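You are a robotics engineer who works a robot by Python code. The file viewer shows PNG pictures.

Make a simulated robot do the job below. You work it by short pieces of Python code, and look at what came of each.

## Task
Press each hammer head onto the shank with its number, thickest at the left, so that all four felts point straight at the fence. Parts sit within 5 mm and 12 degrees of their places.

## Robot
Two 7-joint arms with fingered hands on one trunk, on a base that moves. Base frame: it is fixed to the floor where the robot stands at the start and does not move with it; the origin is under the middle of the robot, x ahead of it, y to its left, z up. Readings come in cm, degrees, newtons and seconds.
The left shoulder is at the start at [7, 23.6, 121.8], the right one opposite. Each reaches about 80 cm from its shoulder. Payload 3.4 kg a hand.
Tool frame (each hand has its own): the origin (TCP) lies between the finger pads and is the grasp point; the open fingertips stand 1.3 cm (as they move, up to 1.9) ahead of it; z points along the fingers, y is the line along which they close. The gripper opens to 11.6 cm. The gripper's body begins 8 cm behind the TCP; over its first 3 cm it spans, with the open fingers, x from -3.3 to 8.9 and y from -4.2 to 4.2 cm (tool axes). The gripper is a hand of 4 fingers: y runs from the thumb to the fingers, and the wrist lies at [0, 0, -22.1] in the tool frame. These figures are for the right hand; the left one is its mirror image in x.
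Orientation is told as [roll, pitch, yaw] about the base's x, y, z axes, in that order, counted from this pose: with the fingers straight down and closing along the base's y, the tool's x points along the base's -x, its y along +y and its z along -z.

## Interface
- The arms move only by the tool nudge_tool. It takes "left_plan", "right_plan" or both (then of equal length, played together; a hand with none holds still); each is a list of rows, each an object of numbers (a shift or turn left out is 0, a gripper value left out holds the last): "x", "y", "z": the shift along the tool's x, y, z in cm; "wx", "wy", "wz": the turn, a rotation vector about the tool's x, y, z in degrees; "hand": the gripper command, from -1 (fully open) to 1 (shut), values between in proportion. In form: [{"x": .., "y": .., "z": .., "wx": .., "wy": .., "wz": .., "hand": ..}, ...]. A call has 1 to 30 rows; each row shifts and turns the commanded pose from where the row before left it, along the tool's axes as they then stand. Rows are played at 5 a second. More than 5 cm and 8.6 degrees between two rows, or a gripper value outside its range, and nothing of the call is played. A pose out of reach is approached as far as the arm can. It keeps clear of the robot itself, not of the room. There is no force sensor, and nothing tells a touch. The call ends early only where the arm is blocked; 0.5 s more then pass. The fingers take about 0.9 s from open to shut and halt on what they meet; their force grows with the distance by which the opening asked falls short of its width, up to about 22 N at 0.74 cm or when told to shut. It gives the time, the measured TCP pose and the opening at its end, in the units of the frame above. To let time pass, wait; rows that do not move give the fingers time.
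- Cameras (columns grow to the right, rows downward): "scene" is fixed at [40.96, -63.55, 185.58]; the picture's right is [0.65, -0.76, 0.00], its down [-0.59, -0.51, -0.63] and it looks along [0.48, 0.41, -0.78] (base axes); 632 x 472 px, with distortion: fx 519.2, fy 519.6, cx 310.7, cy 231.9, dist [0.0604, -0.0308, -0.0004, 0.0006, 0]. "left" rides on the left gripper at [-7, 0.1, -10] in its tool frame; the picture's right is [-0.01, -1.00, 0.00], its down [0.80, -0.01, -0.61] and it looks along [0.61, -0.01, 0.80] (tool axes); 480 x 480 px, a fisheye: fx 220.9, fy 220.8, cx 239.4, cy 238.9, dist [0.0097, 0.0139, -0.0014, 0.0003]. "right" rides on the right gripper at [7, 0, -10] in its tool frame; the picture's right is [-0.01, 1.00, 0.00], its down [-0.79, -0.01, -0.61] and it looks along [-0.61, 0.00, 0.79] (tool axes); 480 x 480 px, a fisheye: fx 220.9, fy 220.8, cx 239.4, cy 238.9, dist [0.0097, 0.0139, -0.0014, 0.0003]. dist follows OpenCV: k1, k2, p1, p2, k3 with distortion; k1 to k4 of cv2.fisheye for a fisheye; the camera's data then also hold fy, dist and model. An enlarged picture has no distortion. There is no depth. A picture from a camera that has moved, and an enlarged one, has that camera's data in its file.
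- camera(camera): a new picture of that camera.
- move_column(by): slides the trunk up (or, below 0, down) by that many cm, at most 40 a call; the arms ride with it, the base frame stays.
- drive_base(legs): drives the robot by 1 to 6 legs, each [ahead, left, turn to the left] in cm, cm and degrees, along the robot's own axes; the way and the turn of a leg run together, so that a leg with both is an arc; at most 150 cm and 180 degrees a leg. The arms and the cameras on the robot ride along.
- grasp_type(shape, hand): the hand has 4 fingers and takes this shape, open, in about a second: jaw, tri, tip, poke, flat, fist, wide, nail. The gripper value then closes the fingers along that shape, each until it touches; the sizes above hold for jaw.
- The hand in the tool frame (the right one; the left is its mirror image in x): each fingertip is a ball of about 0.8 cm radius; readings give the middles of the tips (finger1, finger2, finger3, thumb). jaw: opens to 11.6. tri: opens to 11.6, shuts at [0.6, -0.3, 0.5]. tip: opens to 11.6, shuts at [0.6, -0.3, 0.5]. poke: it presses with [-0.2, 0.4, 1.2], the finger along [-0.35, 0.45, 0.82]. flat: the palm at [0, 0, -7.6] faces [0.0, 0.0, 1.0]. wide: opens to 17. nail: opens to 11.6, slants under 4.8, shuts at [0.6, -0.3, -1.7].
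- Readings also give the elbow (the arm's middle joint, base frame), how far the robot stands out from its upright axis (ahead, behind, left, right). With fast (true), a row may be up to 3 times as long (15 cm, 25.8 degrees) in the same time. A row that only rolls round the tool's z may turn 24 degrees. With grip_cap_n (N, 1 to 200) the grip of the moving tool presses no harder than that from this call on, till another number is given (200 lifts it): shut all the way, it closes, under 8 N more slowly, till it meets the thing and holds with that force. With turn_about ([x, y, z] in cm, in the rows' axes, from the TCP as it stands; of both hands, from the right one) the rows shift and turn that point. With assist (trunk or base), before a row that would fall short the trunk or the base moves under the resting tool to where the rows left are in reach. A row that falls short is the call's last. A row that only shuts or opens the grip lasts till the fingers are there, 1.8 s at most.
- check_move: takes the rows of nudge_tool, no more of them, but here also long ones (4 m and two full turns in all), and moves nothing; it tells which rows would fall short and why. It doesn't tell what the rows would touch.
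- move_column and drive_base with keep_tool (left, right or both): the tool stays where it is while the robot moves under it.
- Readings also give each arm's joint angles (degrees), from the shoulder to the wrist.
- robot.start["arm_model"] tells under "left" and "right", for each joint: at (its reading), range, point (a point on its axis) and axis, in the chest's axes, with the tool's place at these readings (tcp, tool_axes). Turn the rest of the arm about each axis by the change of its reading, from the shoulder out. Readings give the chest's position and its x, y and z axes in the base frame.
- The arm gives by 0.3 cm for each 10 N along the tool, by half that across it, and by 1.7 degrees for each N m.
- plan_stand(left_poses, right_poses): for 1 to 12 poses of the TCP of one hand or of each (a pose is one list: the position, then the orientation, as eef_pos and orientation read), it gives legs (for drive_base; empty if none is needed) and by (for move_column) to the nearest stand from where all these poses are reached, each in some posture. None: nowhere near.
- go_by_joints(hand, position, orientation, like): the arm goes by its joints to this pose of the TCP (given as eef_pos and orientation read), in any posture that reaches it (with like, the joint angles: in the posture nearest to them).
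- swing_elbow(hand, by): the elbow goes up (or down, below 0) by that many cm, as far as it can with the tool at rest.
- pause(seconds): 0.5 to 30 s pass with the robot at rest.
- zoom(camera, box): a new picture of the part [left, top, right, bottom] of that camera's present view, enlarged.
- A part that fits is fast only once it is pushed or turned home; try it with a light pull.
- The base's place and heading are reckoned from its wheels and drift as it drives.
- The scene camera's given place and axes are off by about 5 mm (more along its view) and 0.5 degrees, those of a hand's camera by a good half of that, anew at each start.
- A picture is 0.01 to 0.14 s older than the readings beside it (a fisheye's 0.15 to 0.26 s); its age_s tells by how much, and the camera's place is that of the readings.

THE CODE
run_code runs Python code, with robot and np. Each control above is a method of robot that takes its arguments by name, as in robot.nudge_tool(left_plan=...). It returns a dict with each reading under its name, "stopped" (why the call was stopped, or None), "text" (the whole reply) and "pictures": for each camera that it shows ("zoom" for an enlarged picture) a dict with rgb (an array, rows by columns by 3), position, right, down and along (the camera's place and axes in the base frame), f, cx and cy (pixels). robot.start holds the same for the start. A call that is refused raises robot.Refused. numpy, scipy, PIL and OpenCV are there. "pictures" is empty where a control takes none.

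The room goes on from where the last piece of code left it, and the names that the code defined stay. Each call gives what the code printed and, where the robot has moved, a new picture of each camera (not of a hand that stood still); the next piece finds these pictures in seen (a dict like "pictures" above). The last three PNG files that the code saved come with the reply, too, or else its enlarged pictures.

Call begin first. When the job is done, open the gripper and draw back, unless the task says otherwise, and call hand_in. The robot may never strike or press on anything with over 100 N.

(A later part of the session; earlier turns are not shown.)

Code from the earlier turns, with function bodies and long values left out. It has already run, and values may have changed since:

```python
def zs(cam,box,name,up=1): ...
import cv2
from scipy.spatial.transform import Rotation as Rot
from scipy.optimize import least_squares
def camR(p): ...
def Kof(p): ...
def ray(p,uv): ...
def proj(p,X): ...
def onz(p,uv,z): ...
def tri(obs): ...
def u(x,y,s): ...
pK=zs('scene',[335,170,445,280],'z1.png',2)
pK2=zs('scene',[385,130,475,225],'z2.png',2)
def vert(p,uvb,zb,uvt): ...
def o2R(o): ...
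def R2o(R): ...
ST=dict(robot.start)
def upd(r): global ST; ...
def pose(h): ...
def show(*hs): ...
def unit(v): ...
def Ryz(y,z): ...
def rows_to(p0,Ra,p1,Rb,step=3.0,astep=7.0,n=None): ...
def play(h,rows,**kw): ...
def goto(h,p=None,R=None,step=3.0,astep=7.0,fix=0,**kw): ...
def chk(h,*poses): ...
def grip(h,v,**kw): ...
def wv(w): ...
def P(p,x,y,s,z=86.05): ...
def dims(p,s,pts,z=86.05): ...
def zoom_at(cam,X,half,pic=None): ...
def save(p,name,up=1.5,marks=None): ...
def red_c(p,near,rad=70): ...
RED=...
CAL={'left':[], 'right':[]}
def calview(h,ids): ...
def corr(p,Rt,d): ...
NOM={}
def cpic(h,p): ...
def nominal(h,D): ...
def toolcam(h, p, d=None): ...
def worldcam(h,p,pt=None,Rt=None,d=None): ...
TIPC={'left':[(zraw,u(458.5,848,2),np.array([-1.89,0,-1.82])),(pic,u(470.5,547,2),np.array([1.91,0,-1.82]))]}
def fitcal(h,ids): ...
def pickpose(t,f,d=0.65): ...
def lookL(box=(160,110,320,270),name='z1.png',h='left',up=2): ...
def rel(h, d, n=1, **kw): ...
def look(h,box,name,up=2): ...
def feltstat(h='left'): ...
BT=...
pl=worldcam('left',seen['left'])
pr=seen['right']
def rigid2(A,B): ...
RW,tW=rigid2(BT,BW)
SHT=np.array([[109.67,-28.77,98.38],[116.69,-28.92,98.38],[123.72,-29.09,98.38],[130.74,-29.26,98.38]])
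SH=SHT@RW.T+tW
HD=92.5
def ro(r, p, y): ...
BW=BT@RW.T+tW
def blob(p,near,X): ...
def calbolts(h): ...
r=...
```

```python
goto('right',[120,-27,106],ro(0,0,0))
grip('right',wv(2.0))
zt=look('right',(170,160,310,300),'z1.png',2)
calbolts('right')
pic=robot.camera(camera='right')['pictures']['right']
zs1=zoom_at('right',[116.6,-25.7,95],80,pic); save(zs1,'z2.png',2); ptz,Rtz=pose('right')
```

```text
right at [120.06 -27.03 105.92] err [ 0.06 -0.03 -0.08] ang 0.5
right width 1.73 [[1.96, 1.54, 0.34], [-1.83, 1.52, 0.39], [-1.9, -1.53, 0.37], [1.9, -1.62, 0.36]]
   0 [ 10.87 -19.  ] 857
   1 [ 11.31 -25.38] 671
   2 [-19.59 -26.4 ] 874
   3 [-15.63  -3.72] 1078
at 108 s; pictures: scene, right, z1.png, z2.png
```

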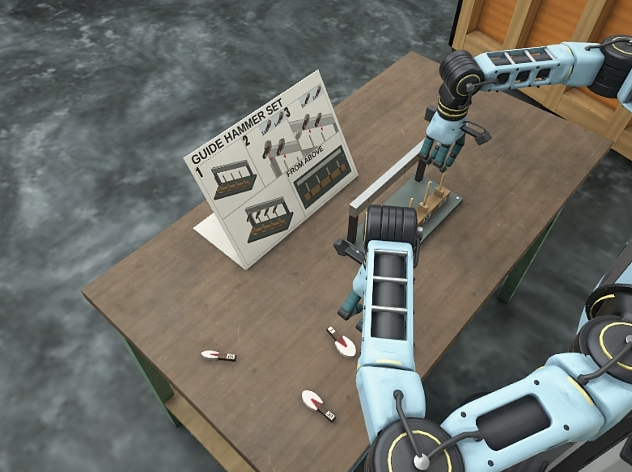

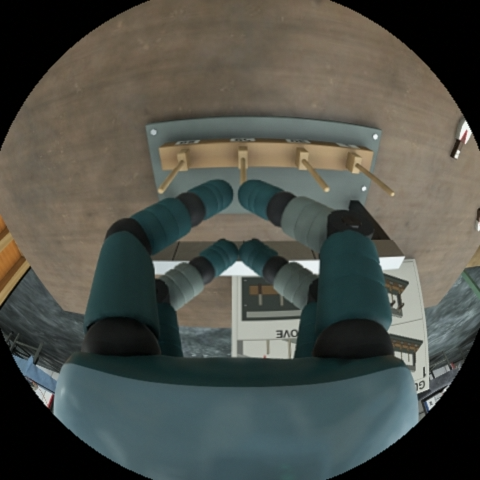

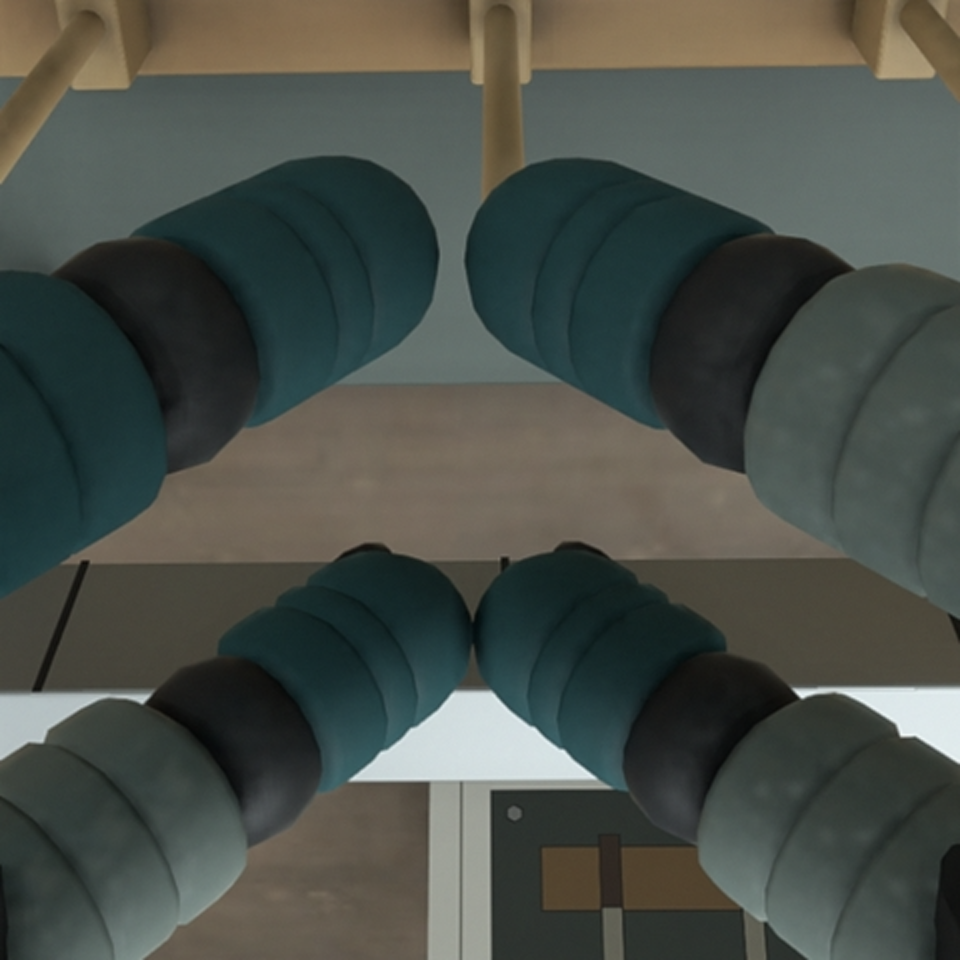

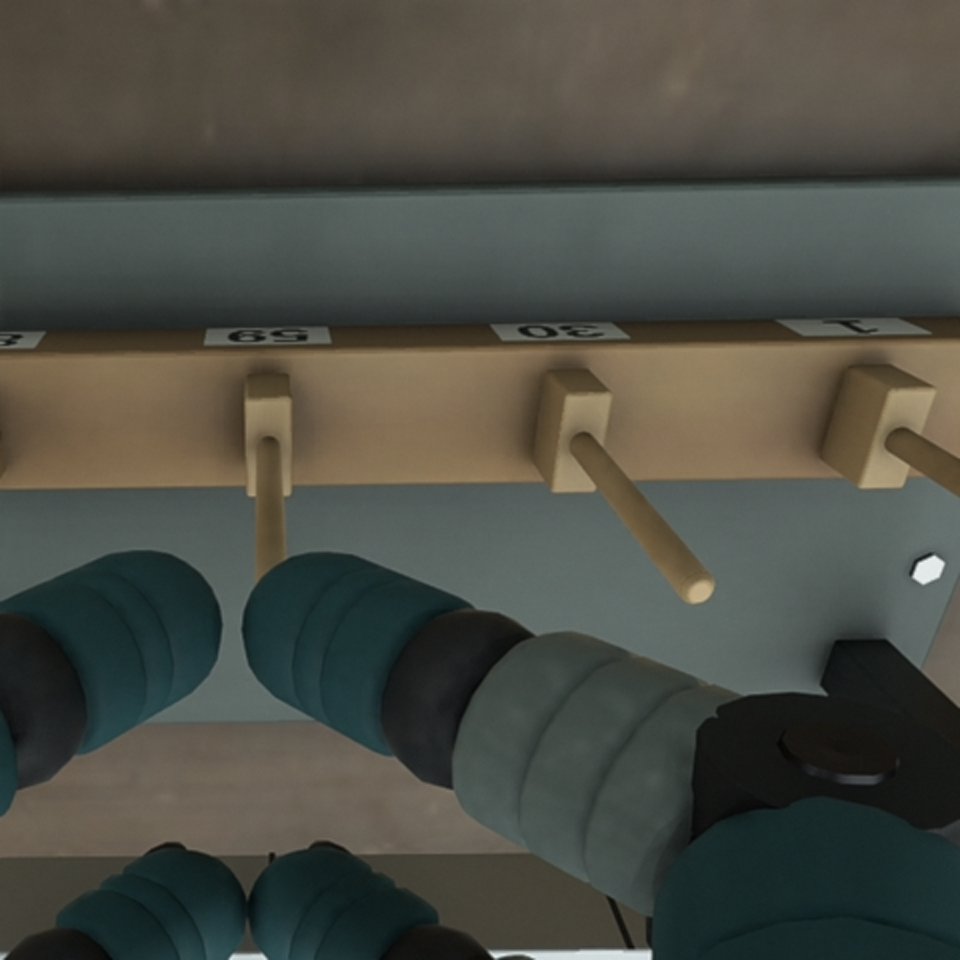

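```python
upd(robot.pause(seconds=1)); print(ST['right_width'],ST['right_fingertips'])
zt=look('right',(170,160,310,300),'z1.png',2)
```

```text
1.91 [[1.88, 1.79, 0.4], [-1.93, 1.81, 0.49], [-1.91, -1.71, 0.48], [1.9, -1.84, 0.45]]
at 109 s; pictures: scene, z1.png
```

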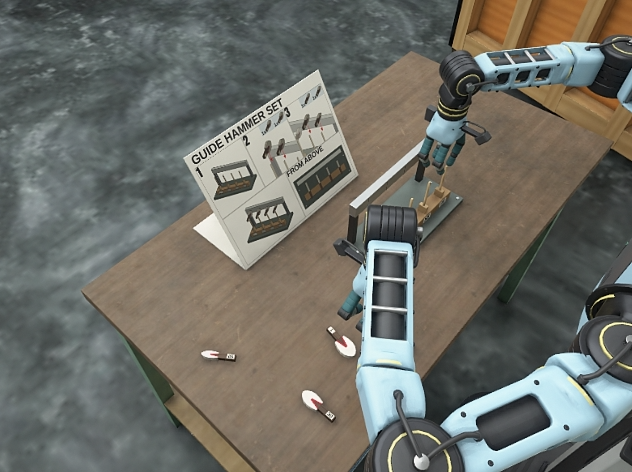

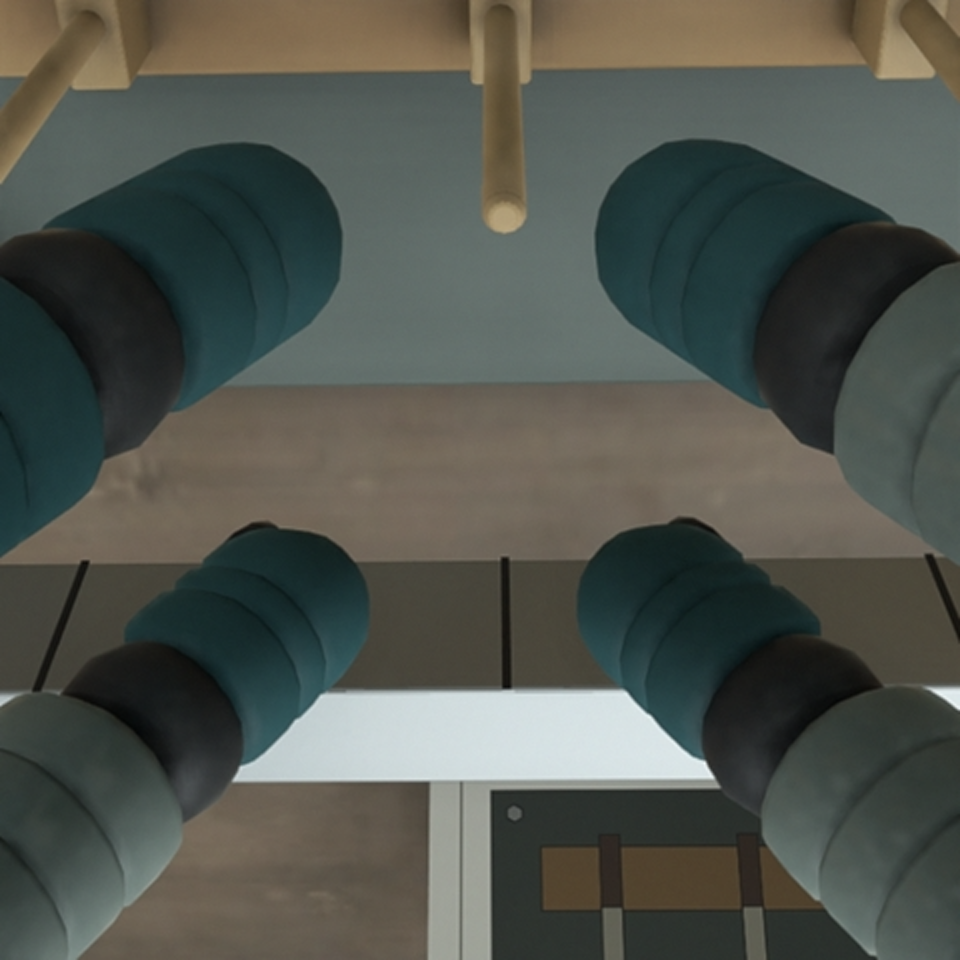

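```python
NOM['right']=nominal('right',CAL['right'])
TIPC['right']=[(zt,u(469,242,2),np.array([1.9,0,0.47])),(zt,u(473.5,606,2),np.array([-1.9,0,0.47]))]
ids=['b0','b1','b2','b3']
xr=fitcal('right',ids); DR=xr[:6].copy()
BW=xr[6:].reshape(-1,3)
RW,tW=rigid2(BT,BW); SH=SHT@RW.T+tW; print(SH)
zw=worldcam('right',zt)
print('shank59 top',onz(zw,u(505,214,2),SH[2,2]),'base',onz(zw,u(501,18,2),SH[2,2]-8))
```

```text
[ 6.99  0.04 -9.98] [[-0.01  1.   -0.  ]
 [-0.79 -0.01 -0.61]
 [-0.61 -0.01  0.79]] [0.06 0.05 0.05]
[-0.13  0.08 -0.    0.02 -0.18  0.21] [[100.77 -22.42  87.13]
 [101.25 -30.72  87.17]
 [131.69 -29.09  86.7 ]
 [131.33 -20.79  86.91]]
sd [0.1  0.04 0.11 0.14 0.21 0.18 0.17 0.14 0.28 0.18 0.1  0.3  0.06 0.06 0.19 0.08 0.1  0.19]
b0 [ 0.05 -0.18 -0.11]
b2 [ 0.13 -0.11 -0.  ]
b3 [ 0.17 -0.07 -0.01]
b0 [0.03 0.04 0.  ]
b1 [ 0.03  0.03 -0.02]
b2 [-0.12  0.12 -0.05]
b3 [-0.04  0.1   0.02]
b0 [-0.05 -0.04 -0.  ]
b1 [-0.01 -0.06 -0.01]
b3 [-0.1   0.08 -0.05]
b0 [-0.04 -0.04  0.04]
b1 [-0.03 -0.02  0.04]
b2 [-0.1  -0.    0.02]
b3 [-0.09 -0.01  0.02]
b0 [0.06 0.26 0.08]
b2 [0.01 0.15 0.06]
b3 [0.03 0.2  0.15]
b1 [ 0.02  0.1  -0.02]
b2 [ 0.15 -0.03  0.  ]
b2 [-0.05 -0.09  0.  ]
b2 [ 0.04 -0.08 -0.04]
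b3 [ 0.02 -0.06 -0.05]
b0 [-0.02 -0.    0.01]
b1 [-0.02 -0.02  0.01]
b2 [-0.08  0.05 -0.02]
b3 [-0.03 -0.27 -0.13]
tip [-0.01 -0.   -0.  ]
tip [0.01 0.01 0.01]
rot 4.455354991326091 res [[0.01, -0.01, -0.15], [-0.02, 0.01, -0.19], [0.03, 0.05, 0.27], [-0.02, -0.05, 0.07]]
[[106.3  -26.91  98.91]
 [113.31 -26.51  98.91]
 [120.33 -26.13  98.91]
 [127.34 -25.76  98.91]]
shank59 top [119.72 -26.3   98.91] base [119.72 -26.34  90.91]
at 109 s; pictures: none, as the robot has not moved
```

```python
goto('right',[126,-38,108],ro(0,0,0))
def T2W(X): return RW@np.array(X,float)+tW-[0,0,tW[2]]
t1=T2W([84.58,-31.18,86.1]); f1=RW@np.array([-0.21,-0.98,0]); print(t1,f1)
pl=worldcam('left',robot.camera(camera='left')['pictures']['left']); print(onz(pl,(252,72),86.2),onz(pl,(247,103),86.2))
pp,Rp=pickpose(t1,f1)
chk('left',([80,-36,100],ro(0,0,85)),(pp+[0,0,93],Rp),(pp+[0,0,84],Rp))
```

```text
right at [126.12 -38.07 107.86] err [ 0.12 -0.07 -0.14] ang 0.41
[ 81.47 -31.26  86.1 ] [-0.13 -0.99  0.  ]
[ 81.14 -32.11  86.2 ] [ 80.77 -36.56  86.2 ]
every row is in reach
left fingertips at the last pose, as now bent (base frame): [[83.7, -32.0, 85.7], [84.2, -28.2, 85.7], [79.9, -27.6, 85.8], [79.3, -31.4, 85.6]]
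at 110 s; pictures: scene, right
```

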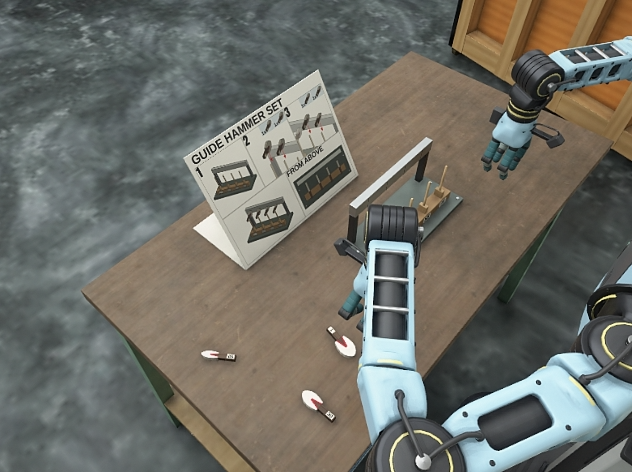

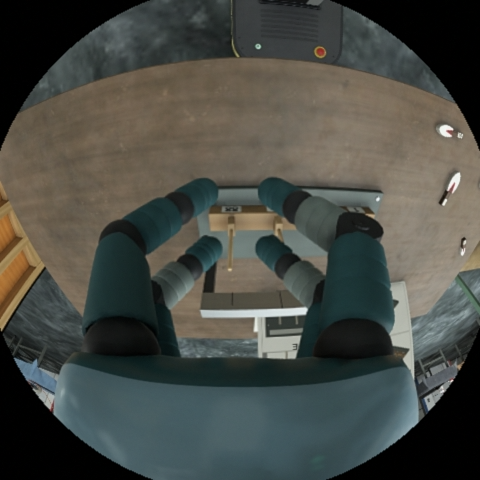

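```python
def settle(t=0.5): upd(robot.pause(seconds=t))
def rectify(p,O,a,b,ra,rb,s=80):
    # picture of the plane O + i*a + j*b ; columns along a, rows along b
    ia=np.arange(ra[0],ra[1],1/s); ib=np.arange(rb[0],rb[1],1/s); A,B=np.meshgrid(ia,ib)
    X=O+A[...,None]*a+B[...,None]*b; uv=proj(p,X.reshape(-1,3)).reshape(A.shape+(2,)).astype(np.float32)
    return cv2.remap(np.ascontiguousarray(p['rgb']),uv[...,0],uv[...,1],cv2.INTER_CUBIC),A,B
def findhead(t,f,ztop,name='z1.png',half=80):
    settle(); pic=robot.camera(camera='left')['pictures']['left']
    t=np.array([t[0],t[1],ztop]); f=unit([f[0],f[1],0])
    z=worldcam('left',zoom_at('left',t+3*f,half,pic))
    for it in range(2):
        h=np.cross([0,0,1],f); im,A,B=rectify(z,t,f,h,(-2,9.5),(-3,3)); g=im.astype(float)
        red=(g[...,0]>1.55*g[...,1])&(g[...,0]>1.3*g[...,2])&(g[...,0]>80)
        ra,rb=A[red].mean(),B[red].mean()
        m=((g.min(2)>125)&(A<ra-1.8)).astype(np.uint8); cs,_=cv2.findContours(m,cv2.RETR_EXTERNAL,cv2.CHAIN_APPROX_NONE)
        c=max(cs,key=cv2.contourArea); (cx,cy),(w1,w2),an=cv2.minAreaRect(c)
        la,lb=-2+cx/80,-3+cy/80
        L=t+la*f+lb*h; Rr=t+ra*f+rb*h; f=unit(Rr-L); t=L-0.99*f
    print('tail',t,'f',f,'label',(np.array(sorted([w1,w2]))+1)/80,'label->red',np.linalg.norm(Rr-L),'in tool',z['Rt'].T@(t-z['pt']),z['Rt'].T@f)
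    save(im[::-1],name,1)
    return t,f,z
goto('left',[80,-36,100],ro(0,0,85)); goto('left',pp+[0,0,92],Rp)
t1,f1,z=findhead(t1,f1,86.2)
pp,Rp=pickpose(t1,f1)
goto('left',pp+[0,0,86.5],Rp,step=1.5)
t1b,f1b,z2=findhead(t1,f1,86.2,'z2.png',100)
show('left')
```

```text
left at [ 80.04 -35.87  99.87] err [ 0.04  0.13 -0.13] ang 0.3
left at [ 81.68 -29.93  92.01] err [0.04 0.09 0.01] ang 0.36
tail [ 81.28 -31.05  86.2 ] f [-0.13 -0.99  0.  ] label [0.94 1.54] label->red 3.7833360185143023 in tool [-1.14 -0.21  5.87] [-1.    0.01  0.  ]
left at [ 81.57 -29.67  86.53] err [0.13 0.14 0.03] ang 0.23
tail [ 81.28 -30.9   86.2 ] f [-0.13 -0.99  0.  ] label [0.92 1.54] label->red 3.8430573901115483 in tool [-1.15  0.02  0.34] [-1. -0. -0.]
left [81.55, -29.69, 86.53] [0.2, 0.2, -97.3] w 2.83 q [65.0, 44.5, -88.0, 82.6, -106.2, 72.1, 120.4] elb [66.12, -54.65, 118.75]
at 119 s; pictures: scene, left, z1.png, z2.png
```

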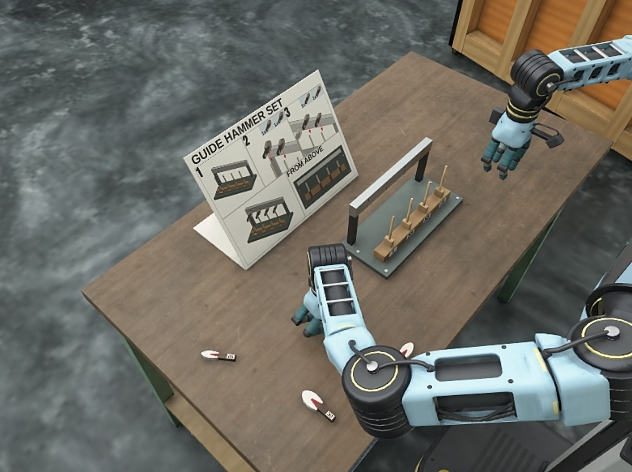

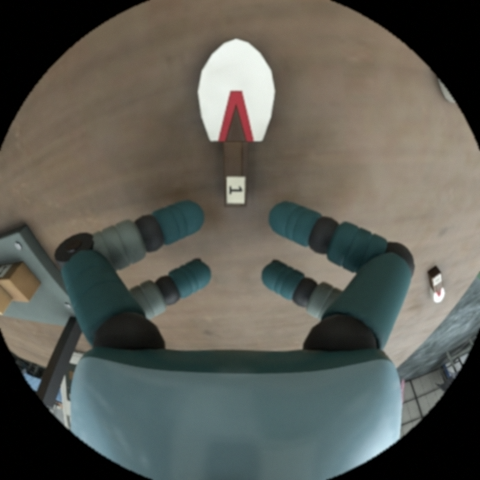

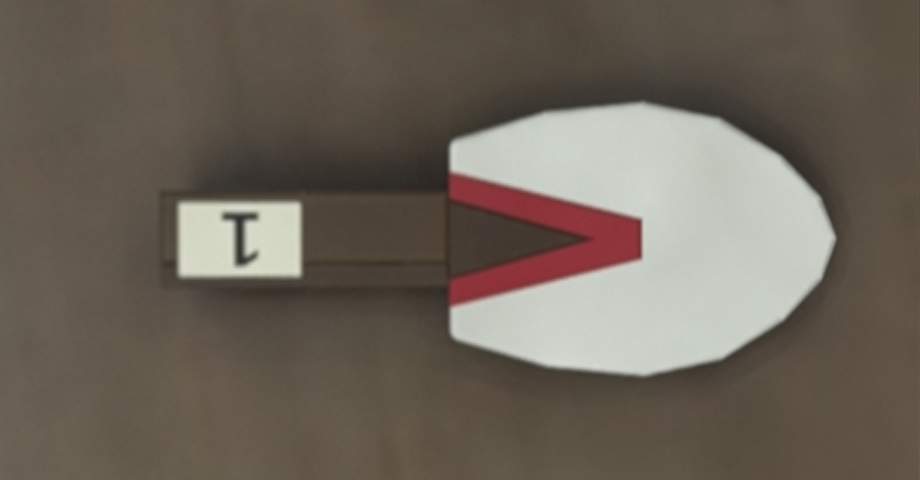

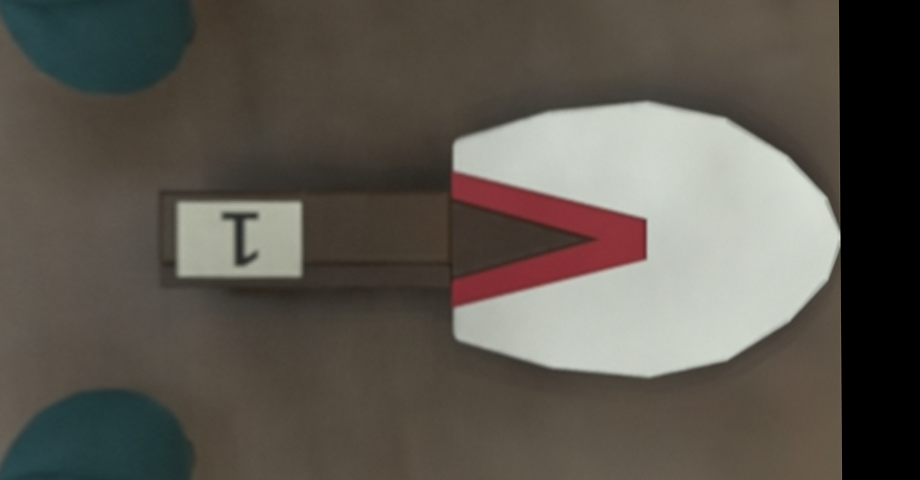

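```python
rel('left',np.array([0,0,-1.5])-0.1*f1b,n=2)
for d in (-0.3,-0.2,-0.15):
    rel('left',[0,0,d])
settle()
z=look('left',(160,110,320,270),'z1.png',2); feltstat()
```

```text
left [81.53, -29.5, 84.98] [0.2, 0.1, -97.3] w 2.83 [[-1.95, 2.23, -1.68], [1.87, 2.26, -1.7], [1.88, -2.17, -1.89], [-1.82, -2.26, -1.69]]
left [81.53, -29.61, 84.74] [0.2, 0.1, -97.3] w 2.83 [[-1.95, 2.23, -1.68], [1.87, 2.26, -1.7], [1.88, -2.17, -1.89], [-1.82, -2.26, -1.69]]
left [81.4, -29.62, 84.52] [0.2, 0.1, -97.3] w 2.83 [[-1.95, 2.23, -1.68], [1.87, 2.26, -1.7], [1.88, -2.17, -1.89], [-1.82, -2.26, -1.69]]
left [81.49, -29.69, 84.45] [0.2, 0.1, -97.3] w 2.83 [[-1.95, 2.23, -1.68], [1.87, 2.26, -1.7], [1.88, -2.17, -1.89], [-1.82, -2.26, -1.69]]
felt 7661 25 150 188 282 122.0
at 122 s; pictures: scene, left, z1.png
```

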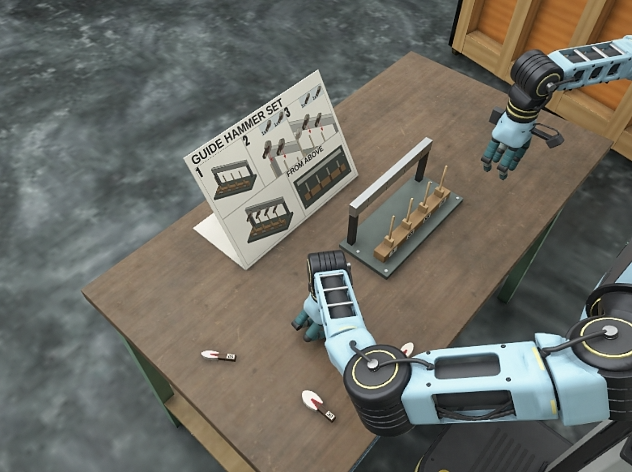

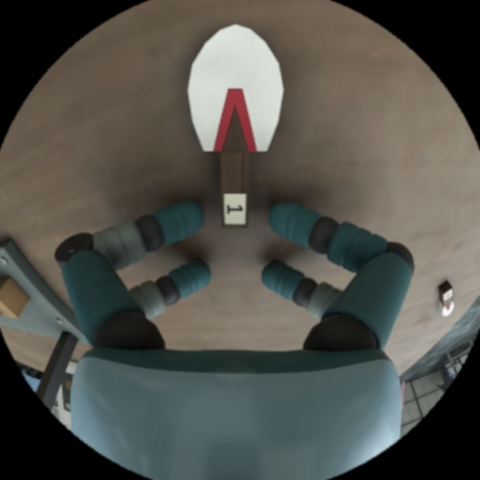

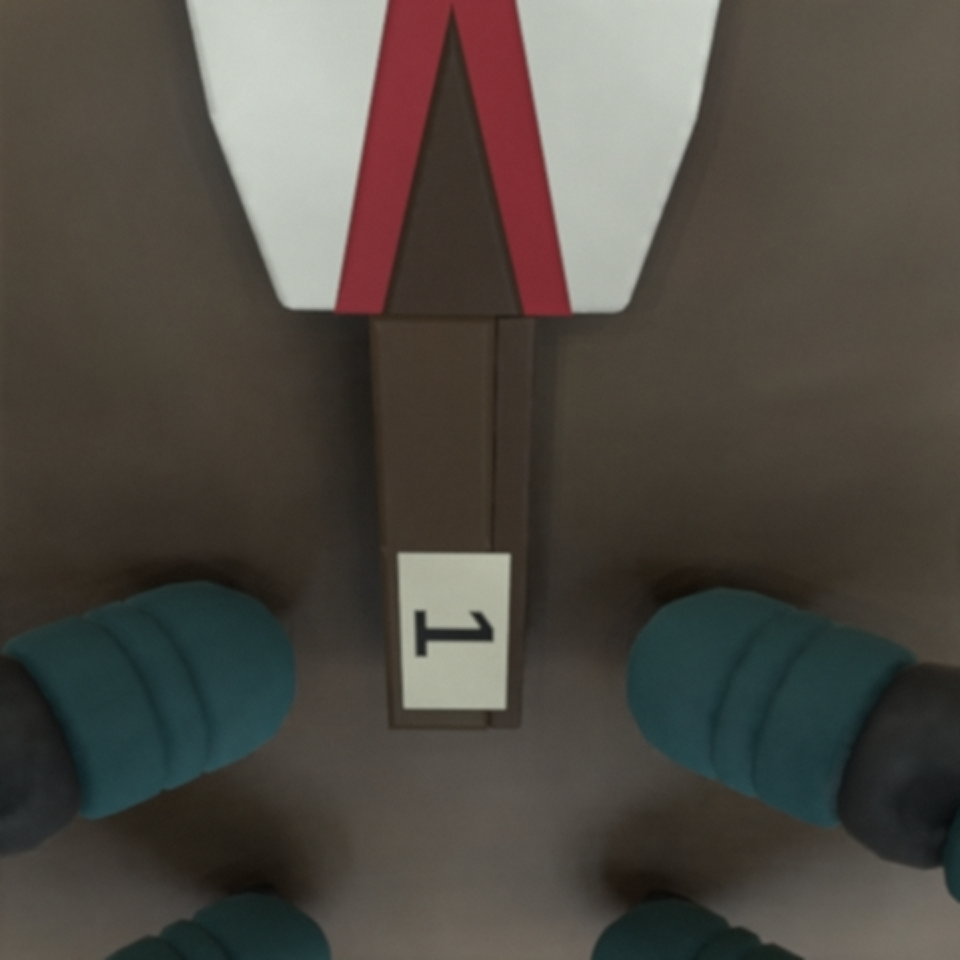

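```python
h1=np.cross([0,0,1],f1b)
rel('left',np.array([0,0,-0.13])+0.12*f1b+0.05*h1)
grip('left',1,grip_cap_n=5); settle()
z=look('left',(160,110,320,270),'z1.png',1.5); feltstat()
grip('left',1,grip_cap_n=9); settle()
z=look('left',(160,110,320,270),'z2.png',1.5); feltstat()
rel('left',[0,0,3],n=6); settle(); feltstat()
z=look('left',(160,110,320,270),'z3.png',1.5)
```

```text
left [81.47, -29.83, 84.18] [0.2, 0.1, -97.3] w 2.83 [[-1.95, 2.23, -1.68], [1.87, 2.26, -1.7], [1.88, -2.17, -1.89], [-1.82, -2.26, -1.69]]
left width 0.44 [[-1.94, 1.33, -1.69], [1.91, 0.7, -1.65], [1.91, -0.61, -1.67], [-1.95, -1.18, -1.61]]
felt 7922 26 153 188 284 124.4
left width 0.42 [[-1.95, 1.17, -1.77], [1.95, 0.58, -1.92], [1.9, -0.52, -1.84], [-1.89, -1.13, -1.76]]
felt 7838 26 153 188 283 125.5
left [81.54, -29.87, 87.28] [0.2, 0.2, -97.3] w 0.42 [[-1.95, 1.17, -1.77], [1.95, 0.58, -1.92], [1.9, -0.52, -1.84], [-1.89, -1.13, -1.76]]
felt 7756 27 153 188 283 127.6
at 128 s; pictures: scene, left, z1.png, z2.png, z3.png
```

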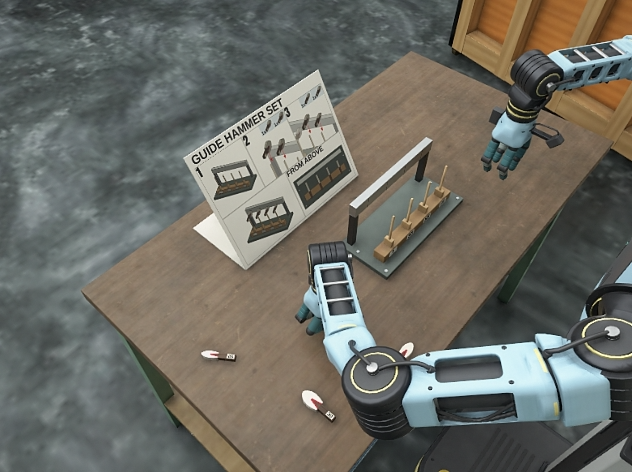

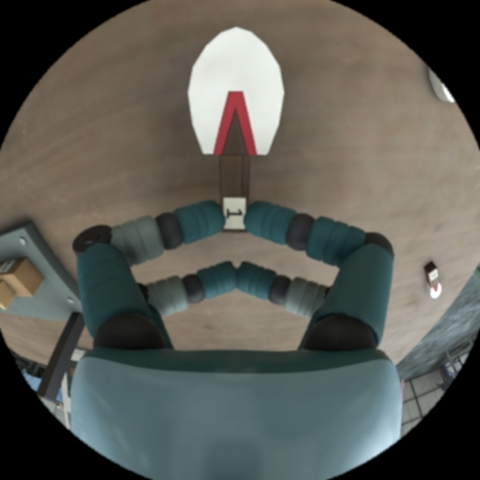

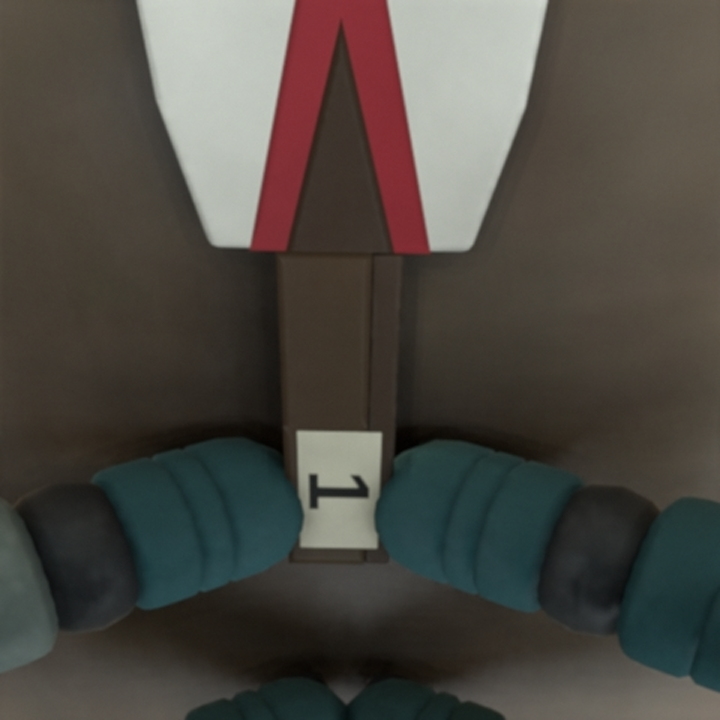

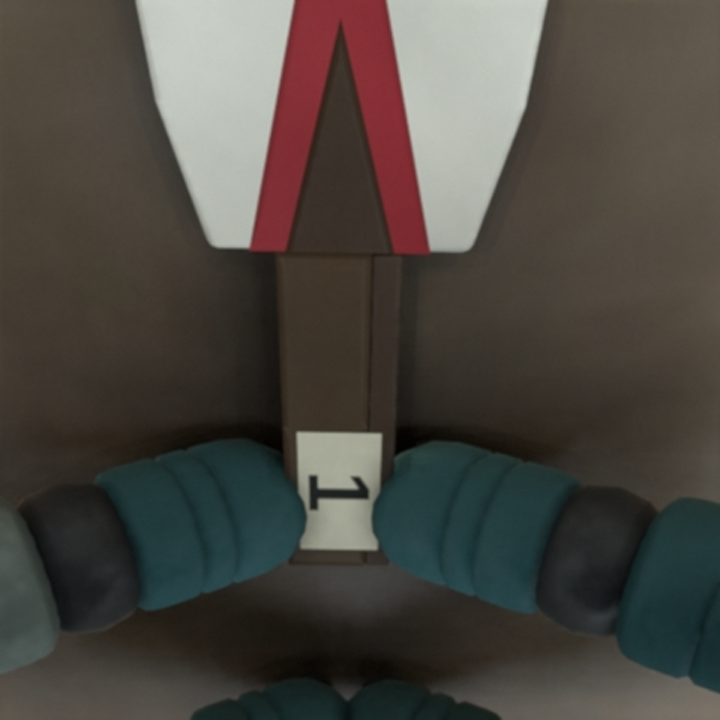

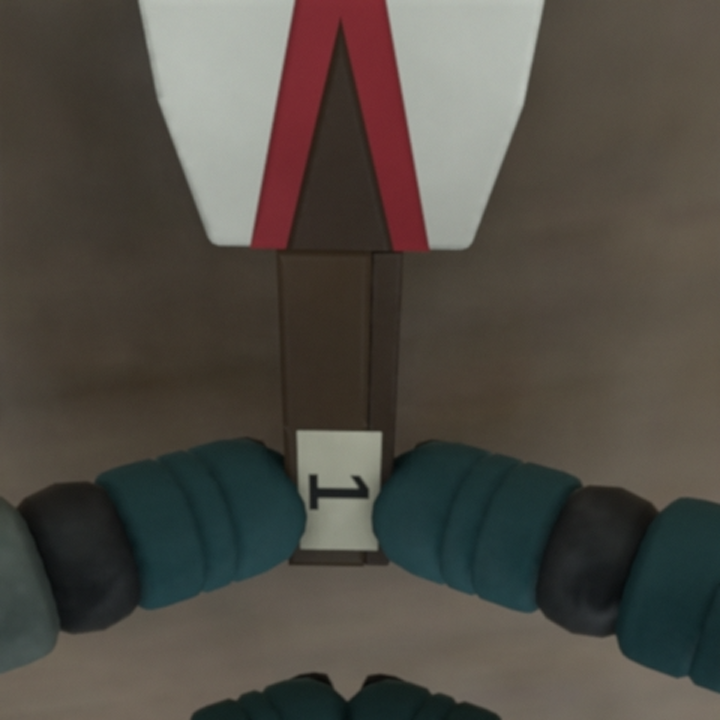

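```python
def onplane(p,uv,O,n):
    o,d=ray(p,uv); return o+d*((np.array(O)-o)@n)/(d@n)
pl=toolcam('left',seen['left'])
FA=[onplane(pl,uv,[-1.9,0,0],np.array([1.,0,0])) for uv in [(258,218),(299,231),(379,247),(346,345)]]
print(np.array(FA))
grip('right',wv(3.0)); settle()
pic=robot.camera(camera='right')['pictures']['right']; save(pic,'z1.png',2); print(ST['right_fingertips'])
HO=np.array([106.,-44,96])
RA=ro(-45,0,0); RB=ro(45,0,0)
chk('left',([82,-32,96],pose('left')[1]),([85,-38,96],ro(0,0,85)),([90,-44,96],ro(0,0,0)),(HO+[0,-3,0],RA))
chk('right',(HO+[10,3,10],RB),(HO+[0,3,0],RB))
```

```text
[[-1.9  -1.02 -2.01]
 [-1.9  -2.69 -2.95]
 [-1.9  -6.15 -3.99]
 [-1.9  -3.04 -8.08]]
right width 2.9 [[1.87, 2.37, 0.35], [-1.82, 2.27, 0.46], [-1.83, -2.24, 0.43], [1.92, -2.28, 0.46]]
[[1.87, 2.37, 0.35], [-1.82, 2.27, 0.46], [-1.83, -2.24, 0.43], [1.92, -2.28, 0.46]]
every row is in reach
left fingertips at the last pose, as now bent (base frame): [[103.8, -45.2, 96.3], [104.3, -49.0, 96.8], [105.1, -48.9, 97.7], [105.4, -45.1, 97.9]]
every row is in reach
right fingertips at the last pose, as now bent (base frame): [[104.0, -42.9, 97.3], [103.8, -39.1, 97.2], [107.1, -39.0, 94.0], [107.2, -42.8, 94.0]]
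at 129 s; pictures: scene, right, z1.png
```

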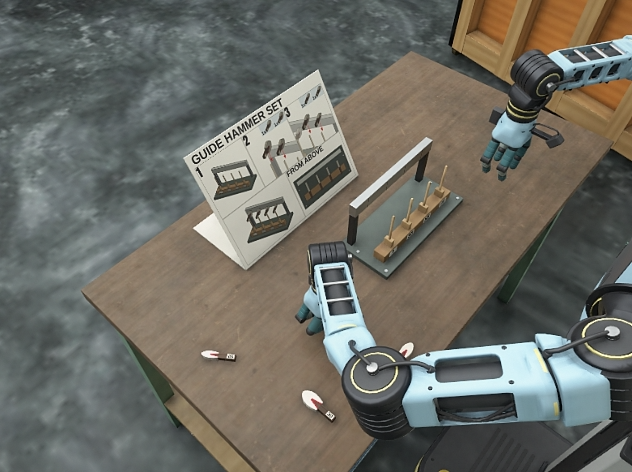

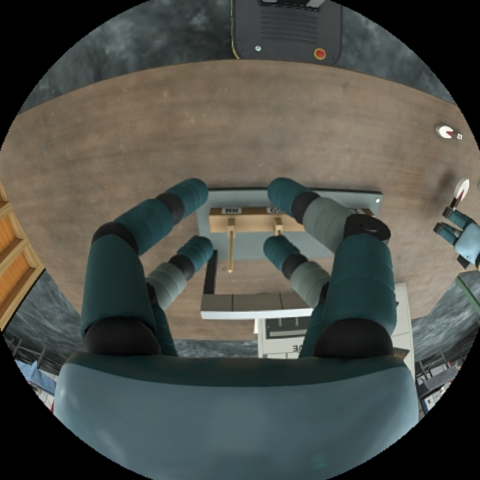

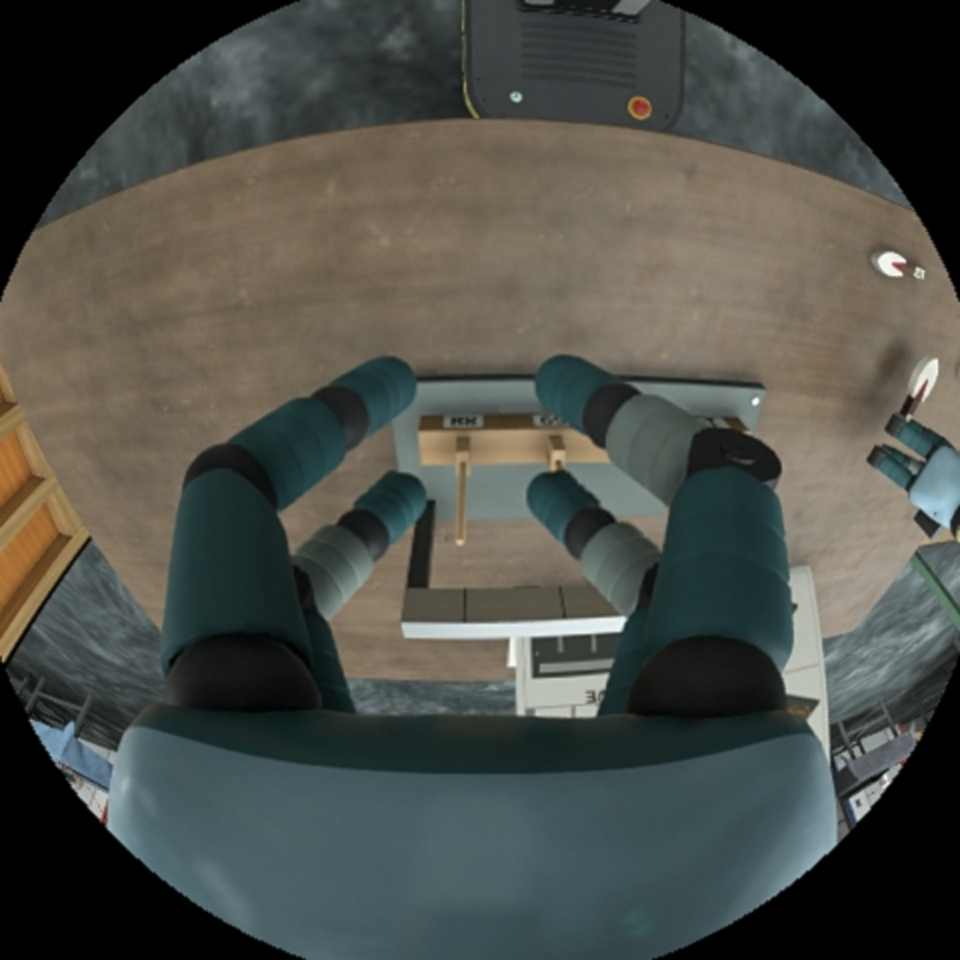

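```python
goto('left',[82,-32,94],pose('left')[1]); goto('left',[85,-38,94],ro(0,0,85)); goto('left',[92,-46,94],ro(0,0,0)); feltstat()
goto('left',[104,-47.5,94],RA); settle(); feltstat()
grip('right',wv(3.6))
def headA_nom():
    pt,Rt=pose('left'); f=-Rt[:,0]; h=Rt[:,1]; n=-Rt[:,2]
    return pt+Rt@np.array([-1.25-2.3,0,-1.5]),np.stack([f,h,n],1)
def Bpose(O,H,fr=0.65,hr=-0.15,tilt=6):
    f,h,n=H.T; t=np.radians(tilt); zb=h*np.cos(t)-f*np.sin(t); R=Ryz(n,zb)
    return O+fr*f+hr*h-R@np.array([1.9,0,0.45]),R
O,H=headA_nom(); pb,Rb=Bpose(O,H); print(O,pb,R2o(Rb))
goto('right',pb-14*Rb[:,2],Rb); goto('right',pb-8*Rb[:,2],Rb); settle()
show()
zl=look('left',(125,15,345,235),'z1.png',2)
pic=robot.camera(camera='right')['pictures']['right']; zr=zoom_at('right',O+1.5*H[:,0],70,pic); save(zr,'z2.png',2)
```

```text
left at [ 81.94 -32.06  93.84] err [-0.06 -0.06 -0.16] ang 0.14
left at [ 85.17 -37.85  94.02] err [0.17 0.15 0.02] ang 0.14
left at [ 91.86 -46.06  94.06] err [-0.14 -0.06  0.06] ang 0.33
felt 7881 28 169 187 283 136.3
left at [104.01 -47.44  93.94] err [ 0.01  0.06 -0.06] ang 0.37
felt 6791 34 151 191 279 138.7
right width 3.48 [[1.89, 2.55, 0.5], [-1.91, 2.6, 0.51], [-1.84, -2.63, 0.44], [1.94, -2.62, 0.48]]
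[102.78 -43.93  94.98] [102.94 -41.33  95.26] [44.96  4.35 96.94]
right at [112.67 -39.27 105.12] err [ 0.    0.12 -0.02] ang 0.48
right at [108.36 -40.37 101.02] err [-0.14 -0.14  0.12] ang 0.5
left [103.98, -47.45, 93.98] [-45.2, 0.1, 92.7] w 0.38 q [58.5, 58.5, -94.9, 127.4, -102.6, 33.5, -28.9] elb [61.64, -59.87, 118.76]
right [108.39, -40.37, 101.04] [45.1, 4.2, 97.3] w 3.51 q [66.6, 51.9, -83.9, 114.6, -75.6, 50.4, 136.5] elb [150.19, -52.42, 120.73]
at 143 s; pictures: scene, right, left, z1.png, z2.png
```

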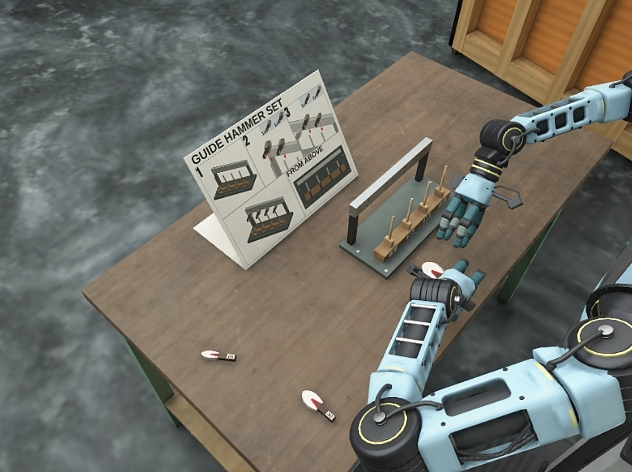

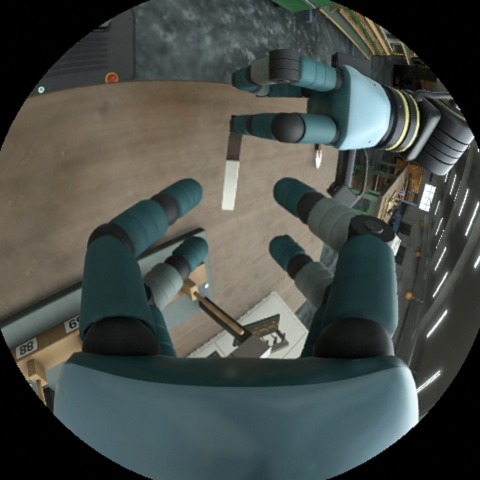

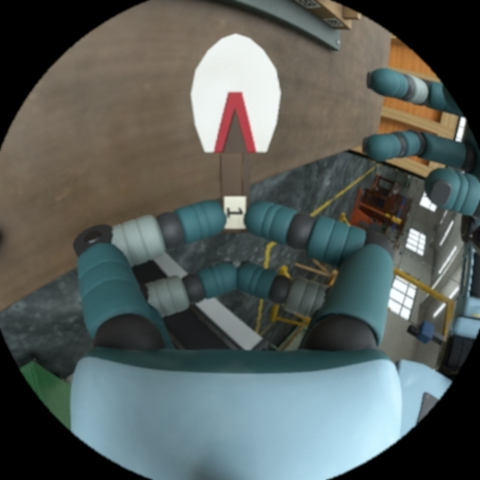

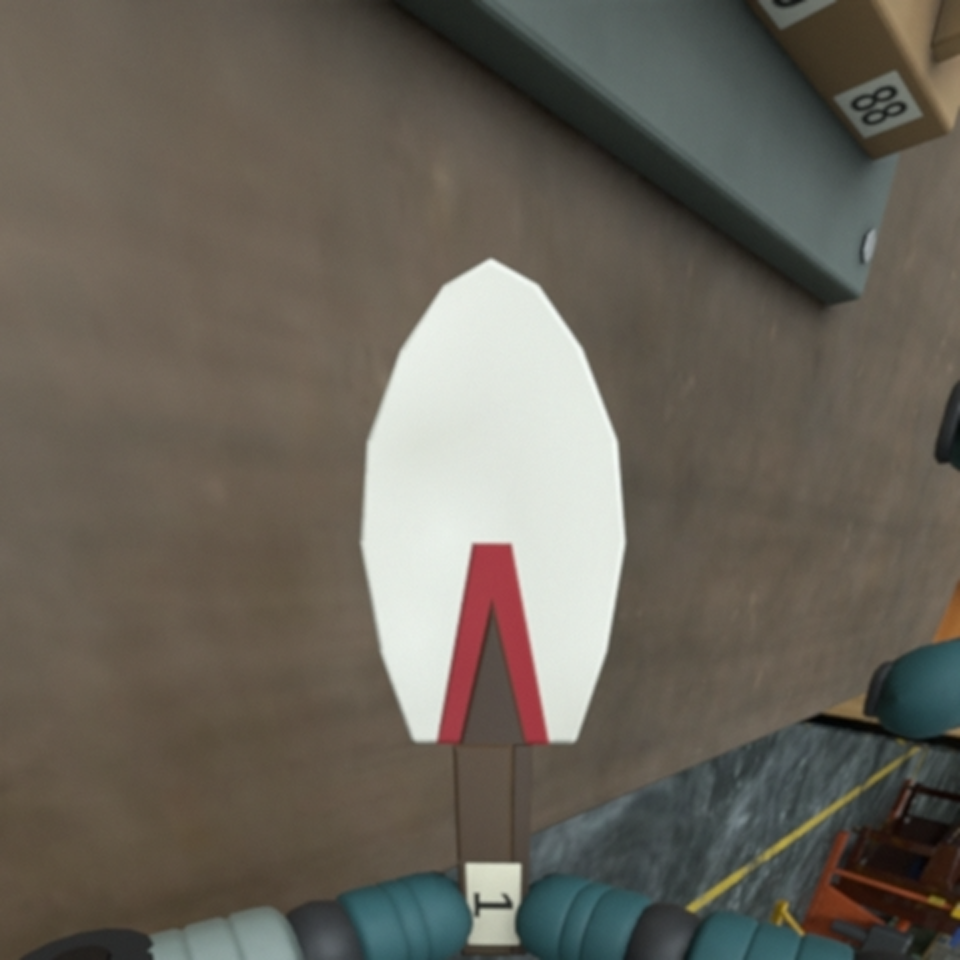

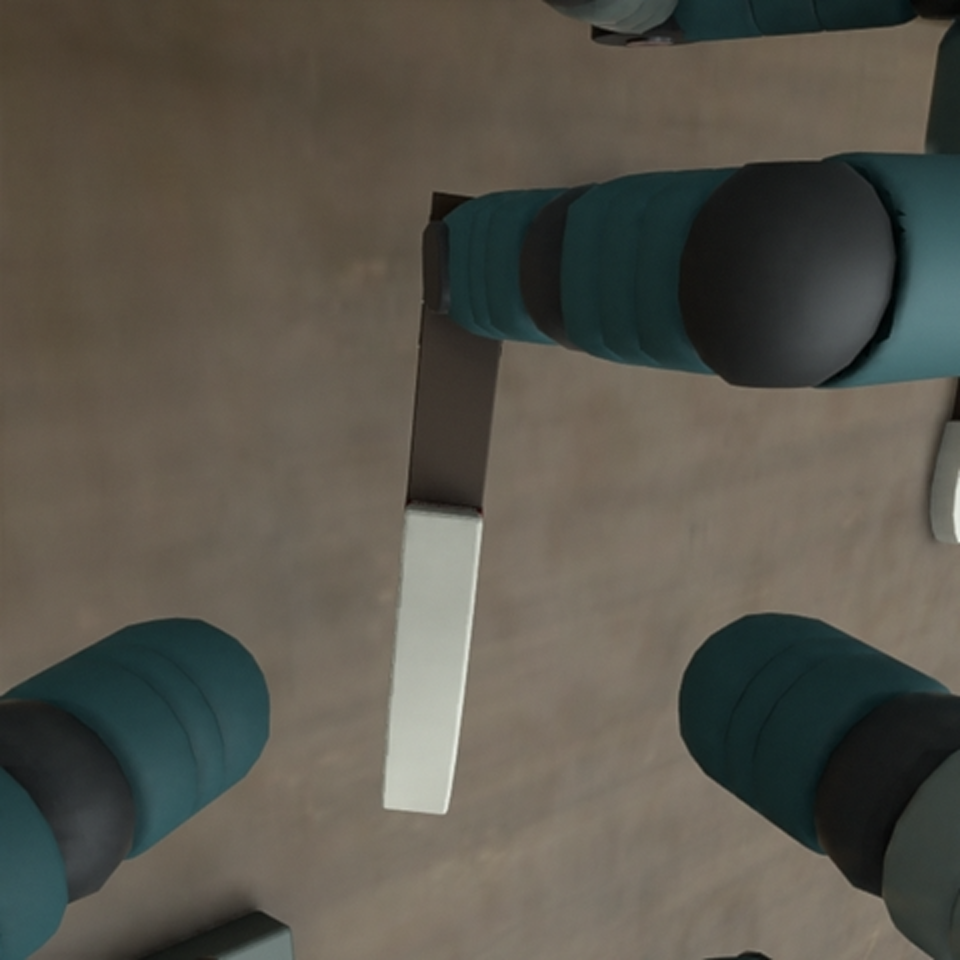

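```python
def fithead(obs,O,H,fitT=False,prior=0.0):
    # obs: (camera, (f,h,n in half-thicknesses), pixel)
    def res(x):
        Hh=H@Rot.from_rotvec(np.radians(x[3:6])).as_matrix(); T=x[6] if fitT else TH; out=[]
        for p,m,uv in obs:
            X=O+x[:3]+Hh@np.array([m[0],m[1],m[2]*T/2]); o,d=ray(p,uv); out+=list(((X-o)-d*((X-o)@d))/0.03)
        return np.r_[out,x[3:6]*(prior+1e-3),(x[6]-1)*0.01]
    s=least_squares(res,np.r_[np.zeros(6),1.0]); x=s.x
    r=res(x)[:-4].reshape(-1,3)*0.03
    print('shift(f,h,n)',H.T@x[:3],'rot',x[3:6],'T',round(x[6],3),'res',np.linalg.norm(r,axis=1),'sd',np.sqrt(np.diag(np.linalg.inv(s.jac.T@s.jac)))[:6])
    return O+x[:3],H@Rot.from_rotvec(np.radians(x[3:6])).as_matrix()
TH=1.0
cl=worldcam('left',zl); cr=worldcam('right',zr)
oL=[(cl,m,u(*v,2)) for m,v in [((3.7,.25,1),(473,544)),((3.7,-.25,1),(511,544)),((1.3,.82,1),(439,742)),((1.3,-.82,1),(548,742)),((3.7,1.71,1),(361,543)),((3.7,-1.71,1),(626,543)),((6.1,0,1),(491,258)),((-.55,.47,1),(466,863)),((-.55,-.47,1),(520,863)),((-2.09,.47,1),(468,945)),((-2.09,-.47,1),(518,945))]]
oR=[(cr,m,u(*v,2)) for m,v in [((-2.3,-.6,-1),(433,192)),((1.3,-1.2,-1),(406,511)),((1.3,-1.2,1),(482,516)),((5.95,-.52,-1),(383,808)),((5.95,-.52,1),(447,814))]]
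fithead(oL,O,H); fithead(oR,O,H,True,0.2)
O1,H1=fithead(oL+oR,O,H,True)
```

```text
shift(f,h,n) [-0.09 -0.06  0.05] rot [-1.78  7.73  0.33] T 1.0 res [0.01 0.01 0.01 0.03 0.01 0.   0.02 0.02 0.02 0.02 0.03] sd [0.03 0.01 0.03 2.59 0.76 0.27]
shift(f,h,n) [-0.35 -0.31 -0.21] rot [-1.32  6.98  0.47] T 1.007 res [0.01 0.02 0.02 0.   0.  ] sd [0.11 0.03 0.11 2.12 0.27 1.02]
shift(f,h,n) [-0.16  0.01 -0.1 ] rot [ 4.76  7.54 -0.31] T 1.093 res [0.05 0.06 0.06 0.07 0.03 0.11 0.11 0.02 0.01 0.02 0.02 0.18 0.07 0.14 0.02 0.09] sd [0.02 0.01 0.01 1.4  0.23 0.21]
at 143 s; pictures: none, as the robot has not moved
```

```python
O1=O+H@np.array([-0.28,-0.15,-0.2]); H1=H@Rot.from_rotvec(np.radians([0,7.2,0.4])).as_matrix()
pb,Rb=Bpose(O1,H1)
goto('right',pb-6*Rb[:,2],Rb); goto('right',pb-3*Rb[:,2],Rb,step=1); settle()
zl=look('left',(160,40,380,260),'z1.png',2)
pic=robot.camera(camera='right')['pictures']['right']; zr=zoom_at('right',O+1.5*H[:,0],90,pic); save(zr,'z2.png',2)
```

```text
right at [107.67 -40.75  99.09] err [ 0.03 -0.01 -0.07] ang 0.13
right at [105.37 -41.2   96.98] err [-0.16 -0.02 -0.09] ang 0.34
at 145 s; pictures: scene, right, z1.png, z2.png
```

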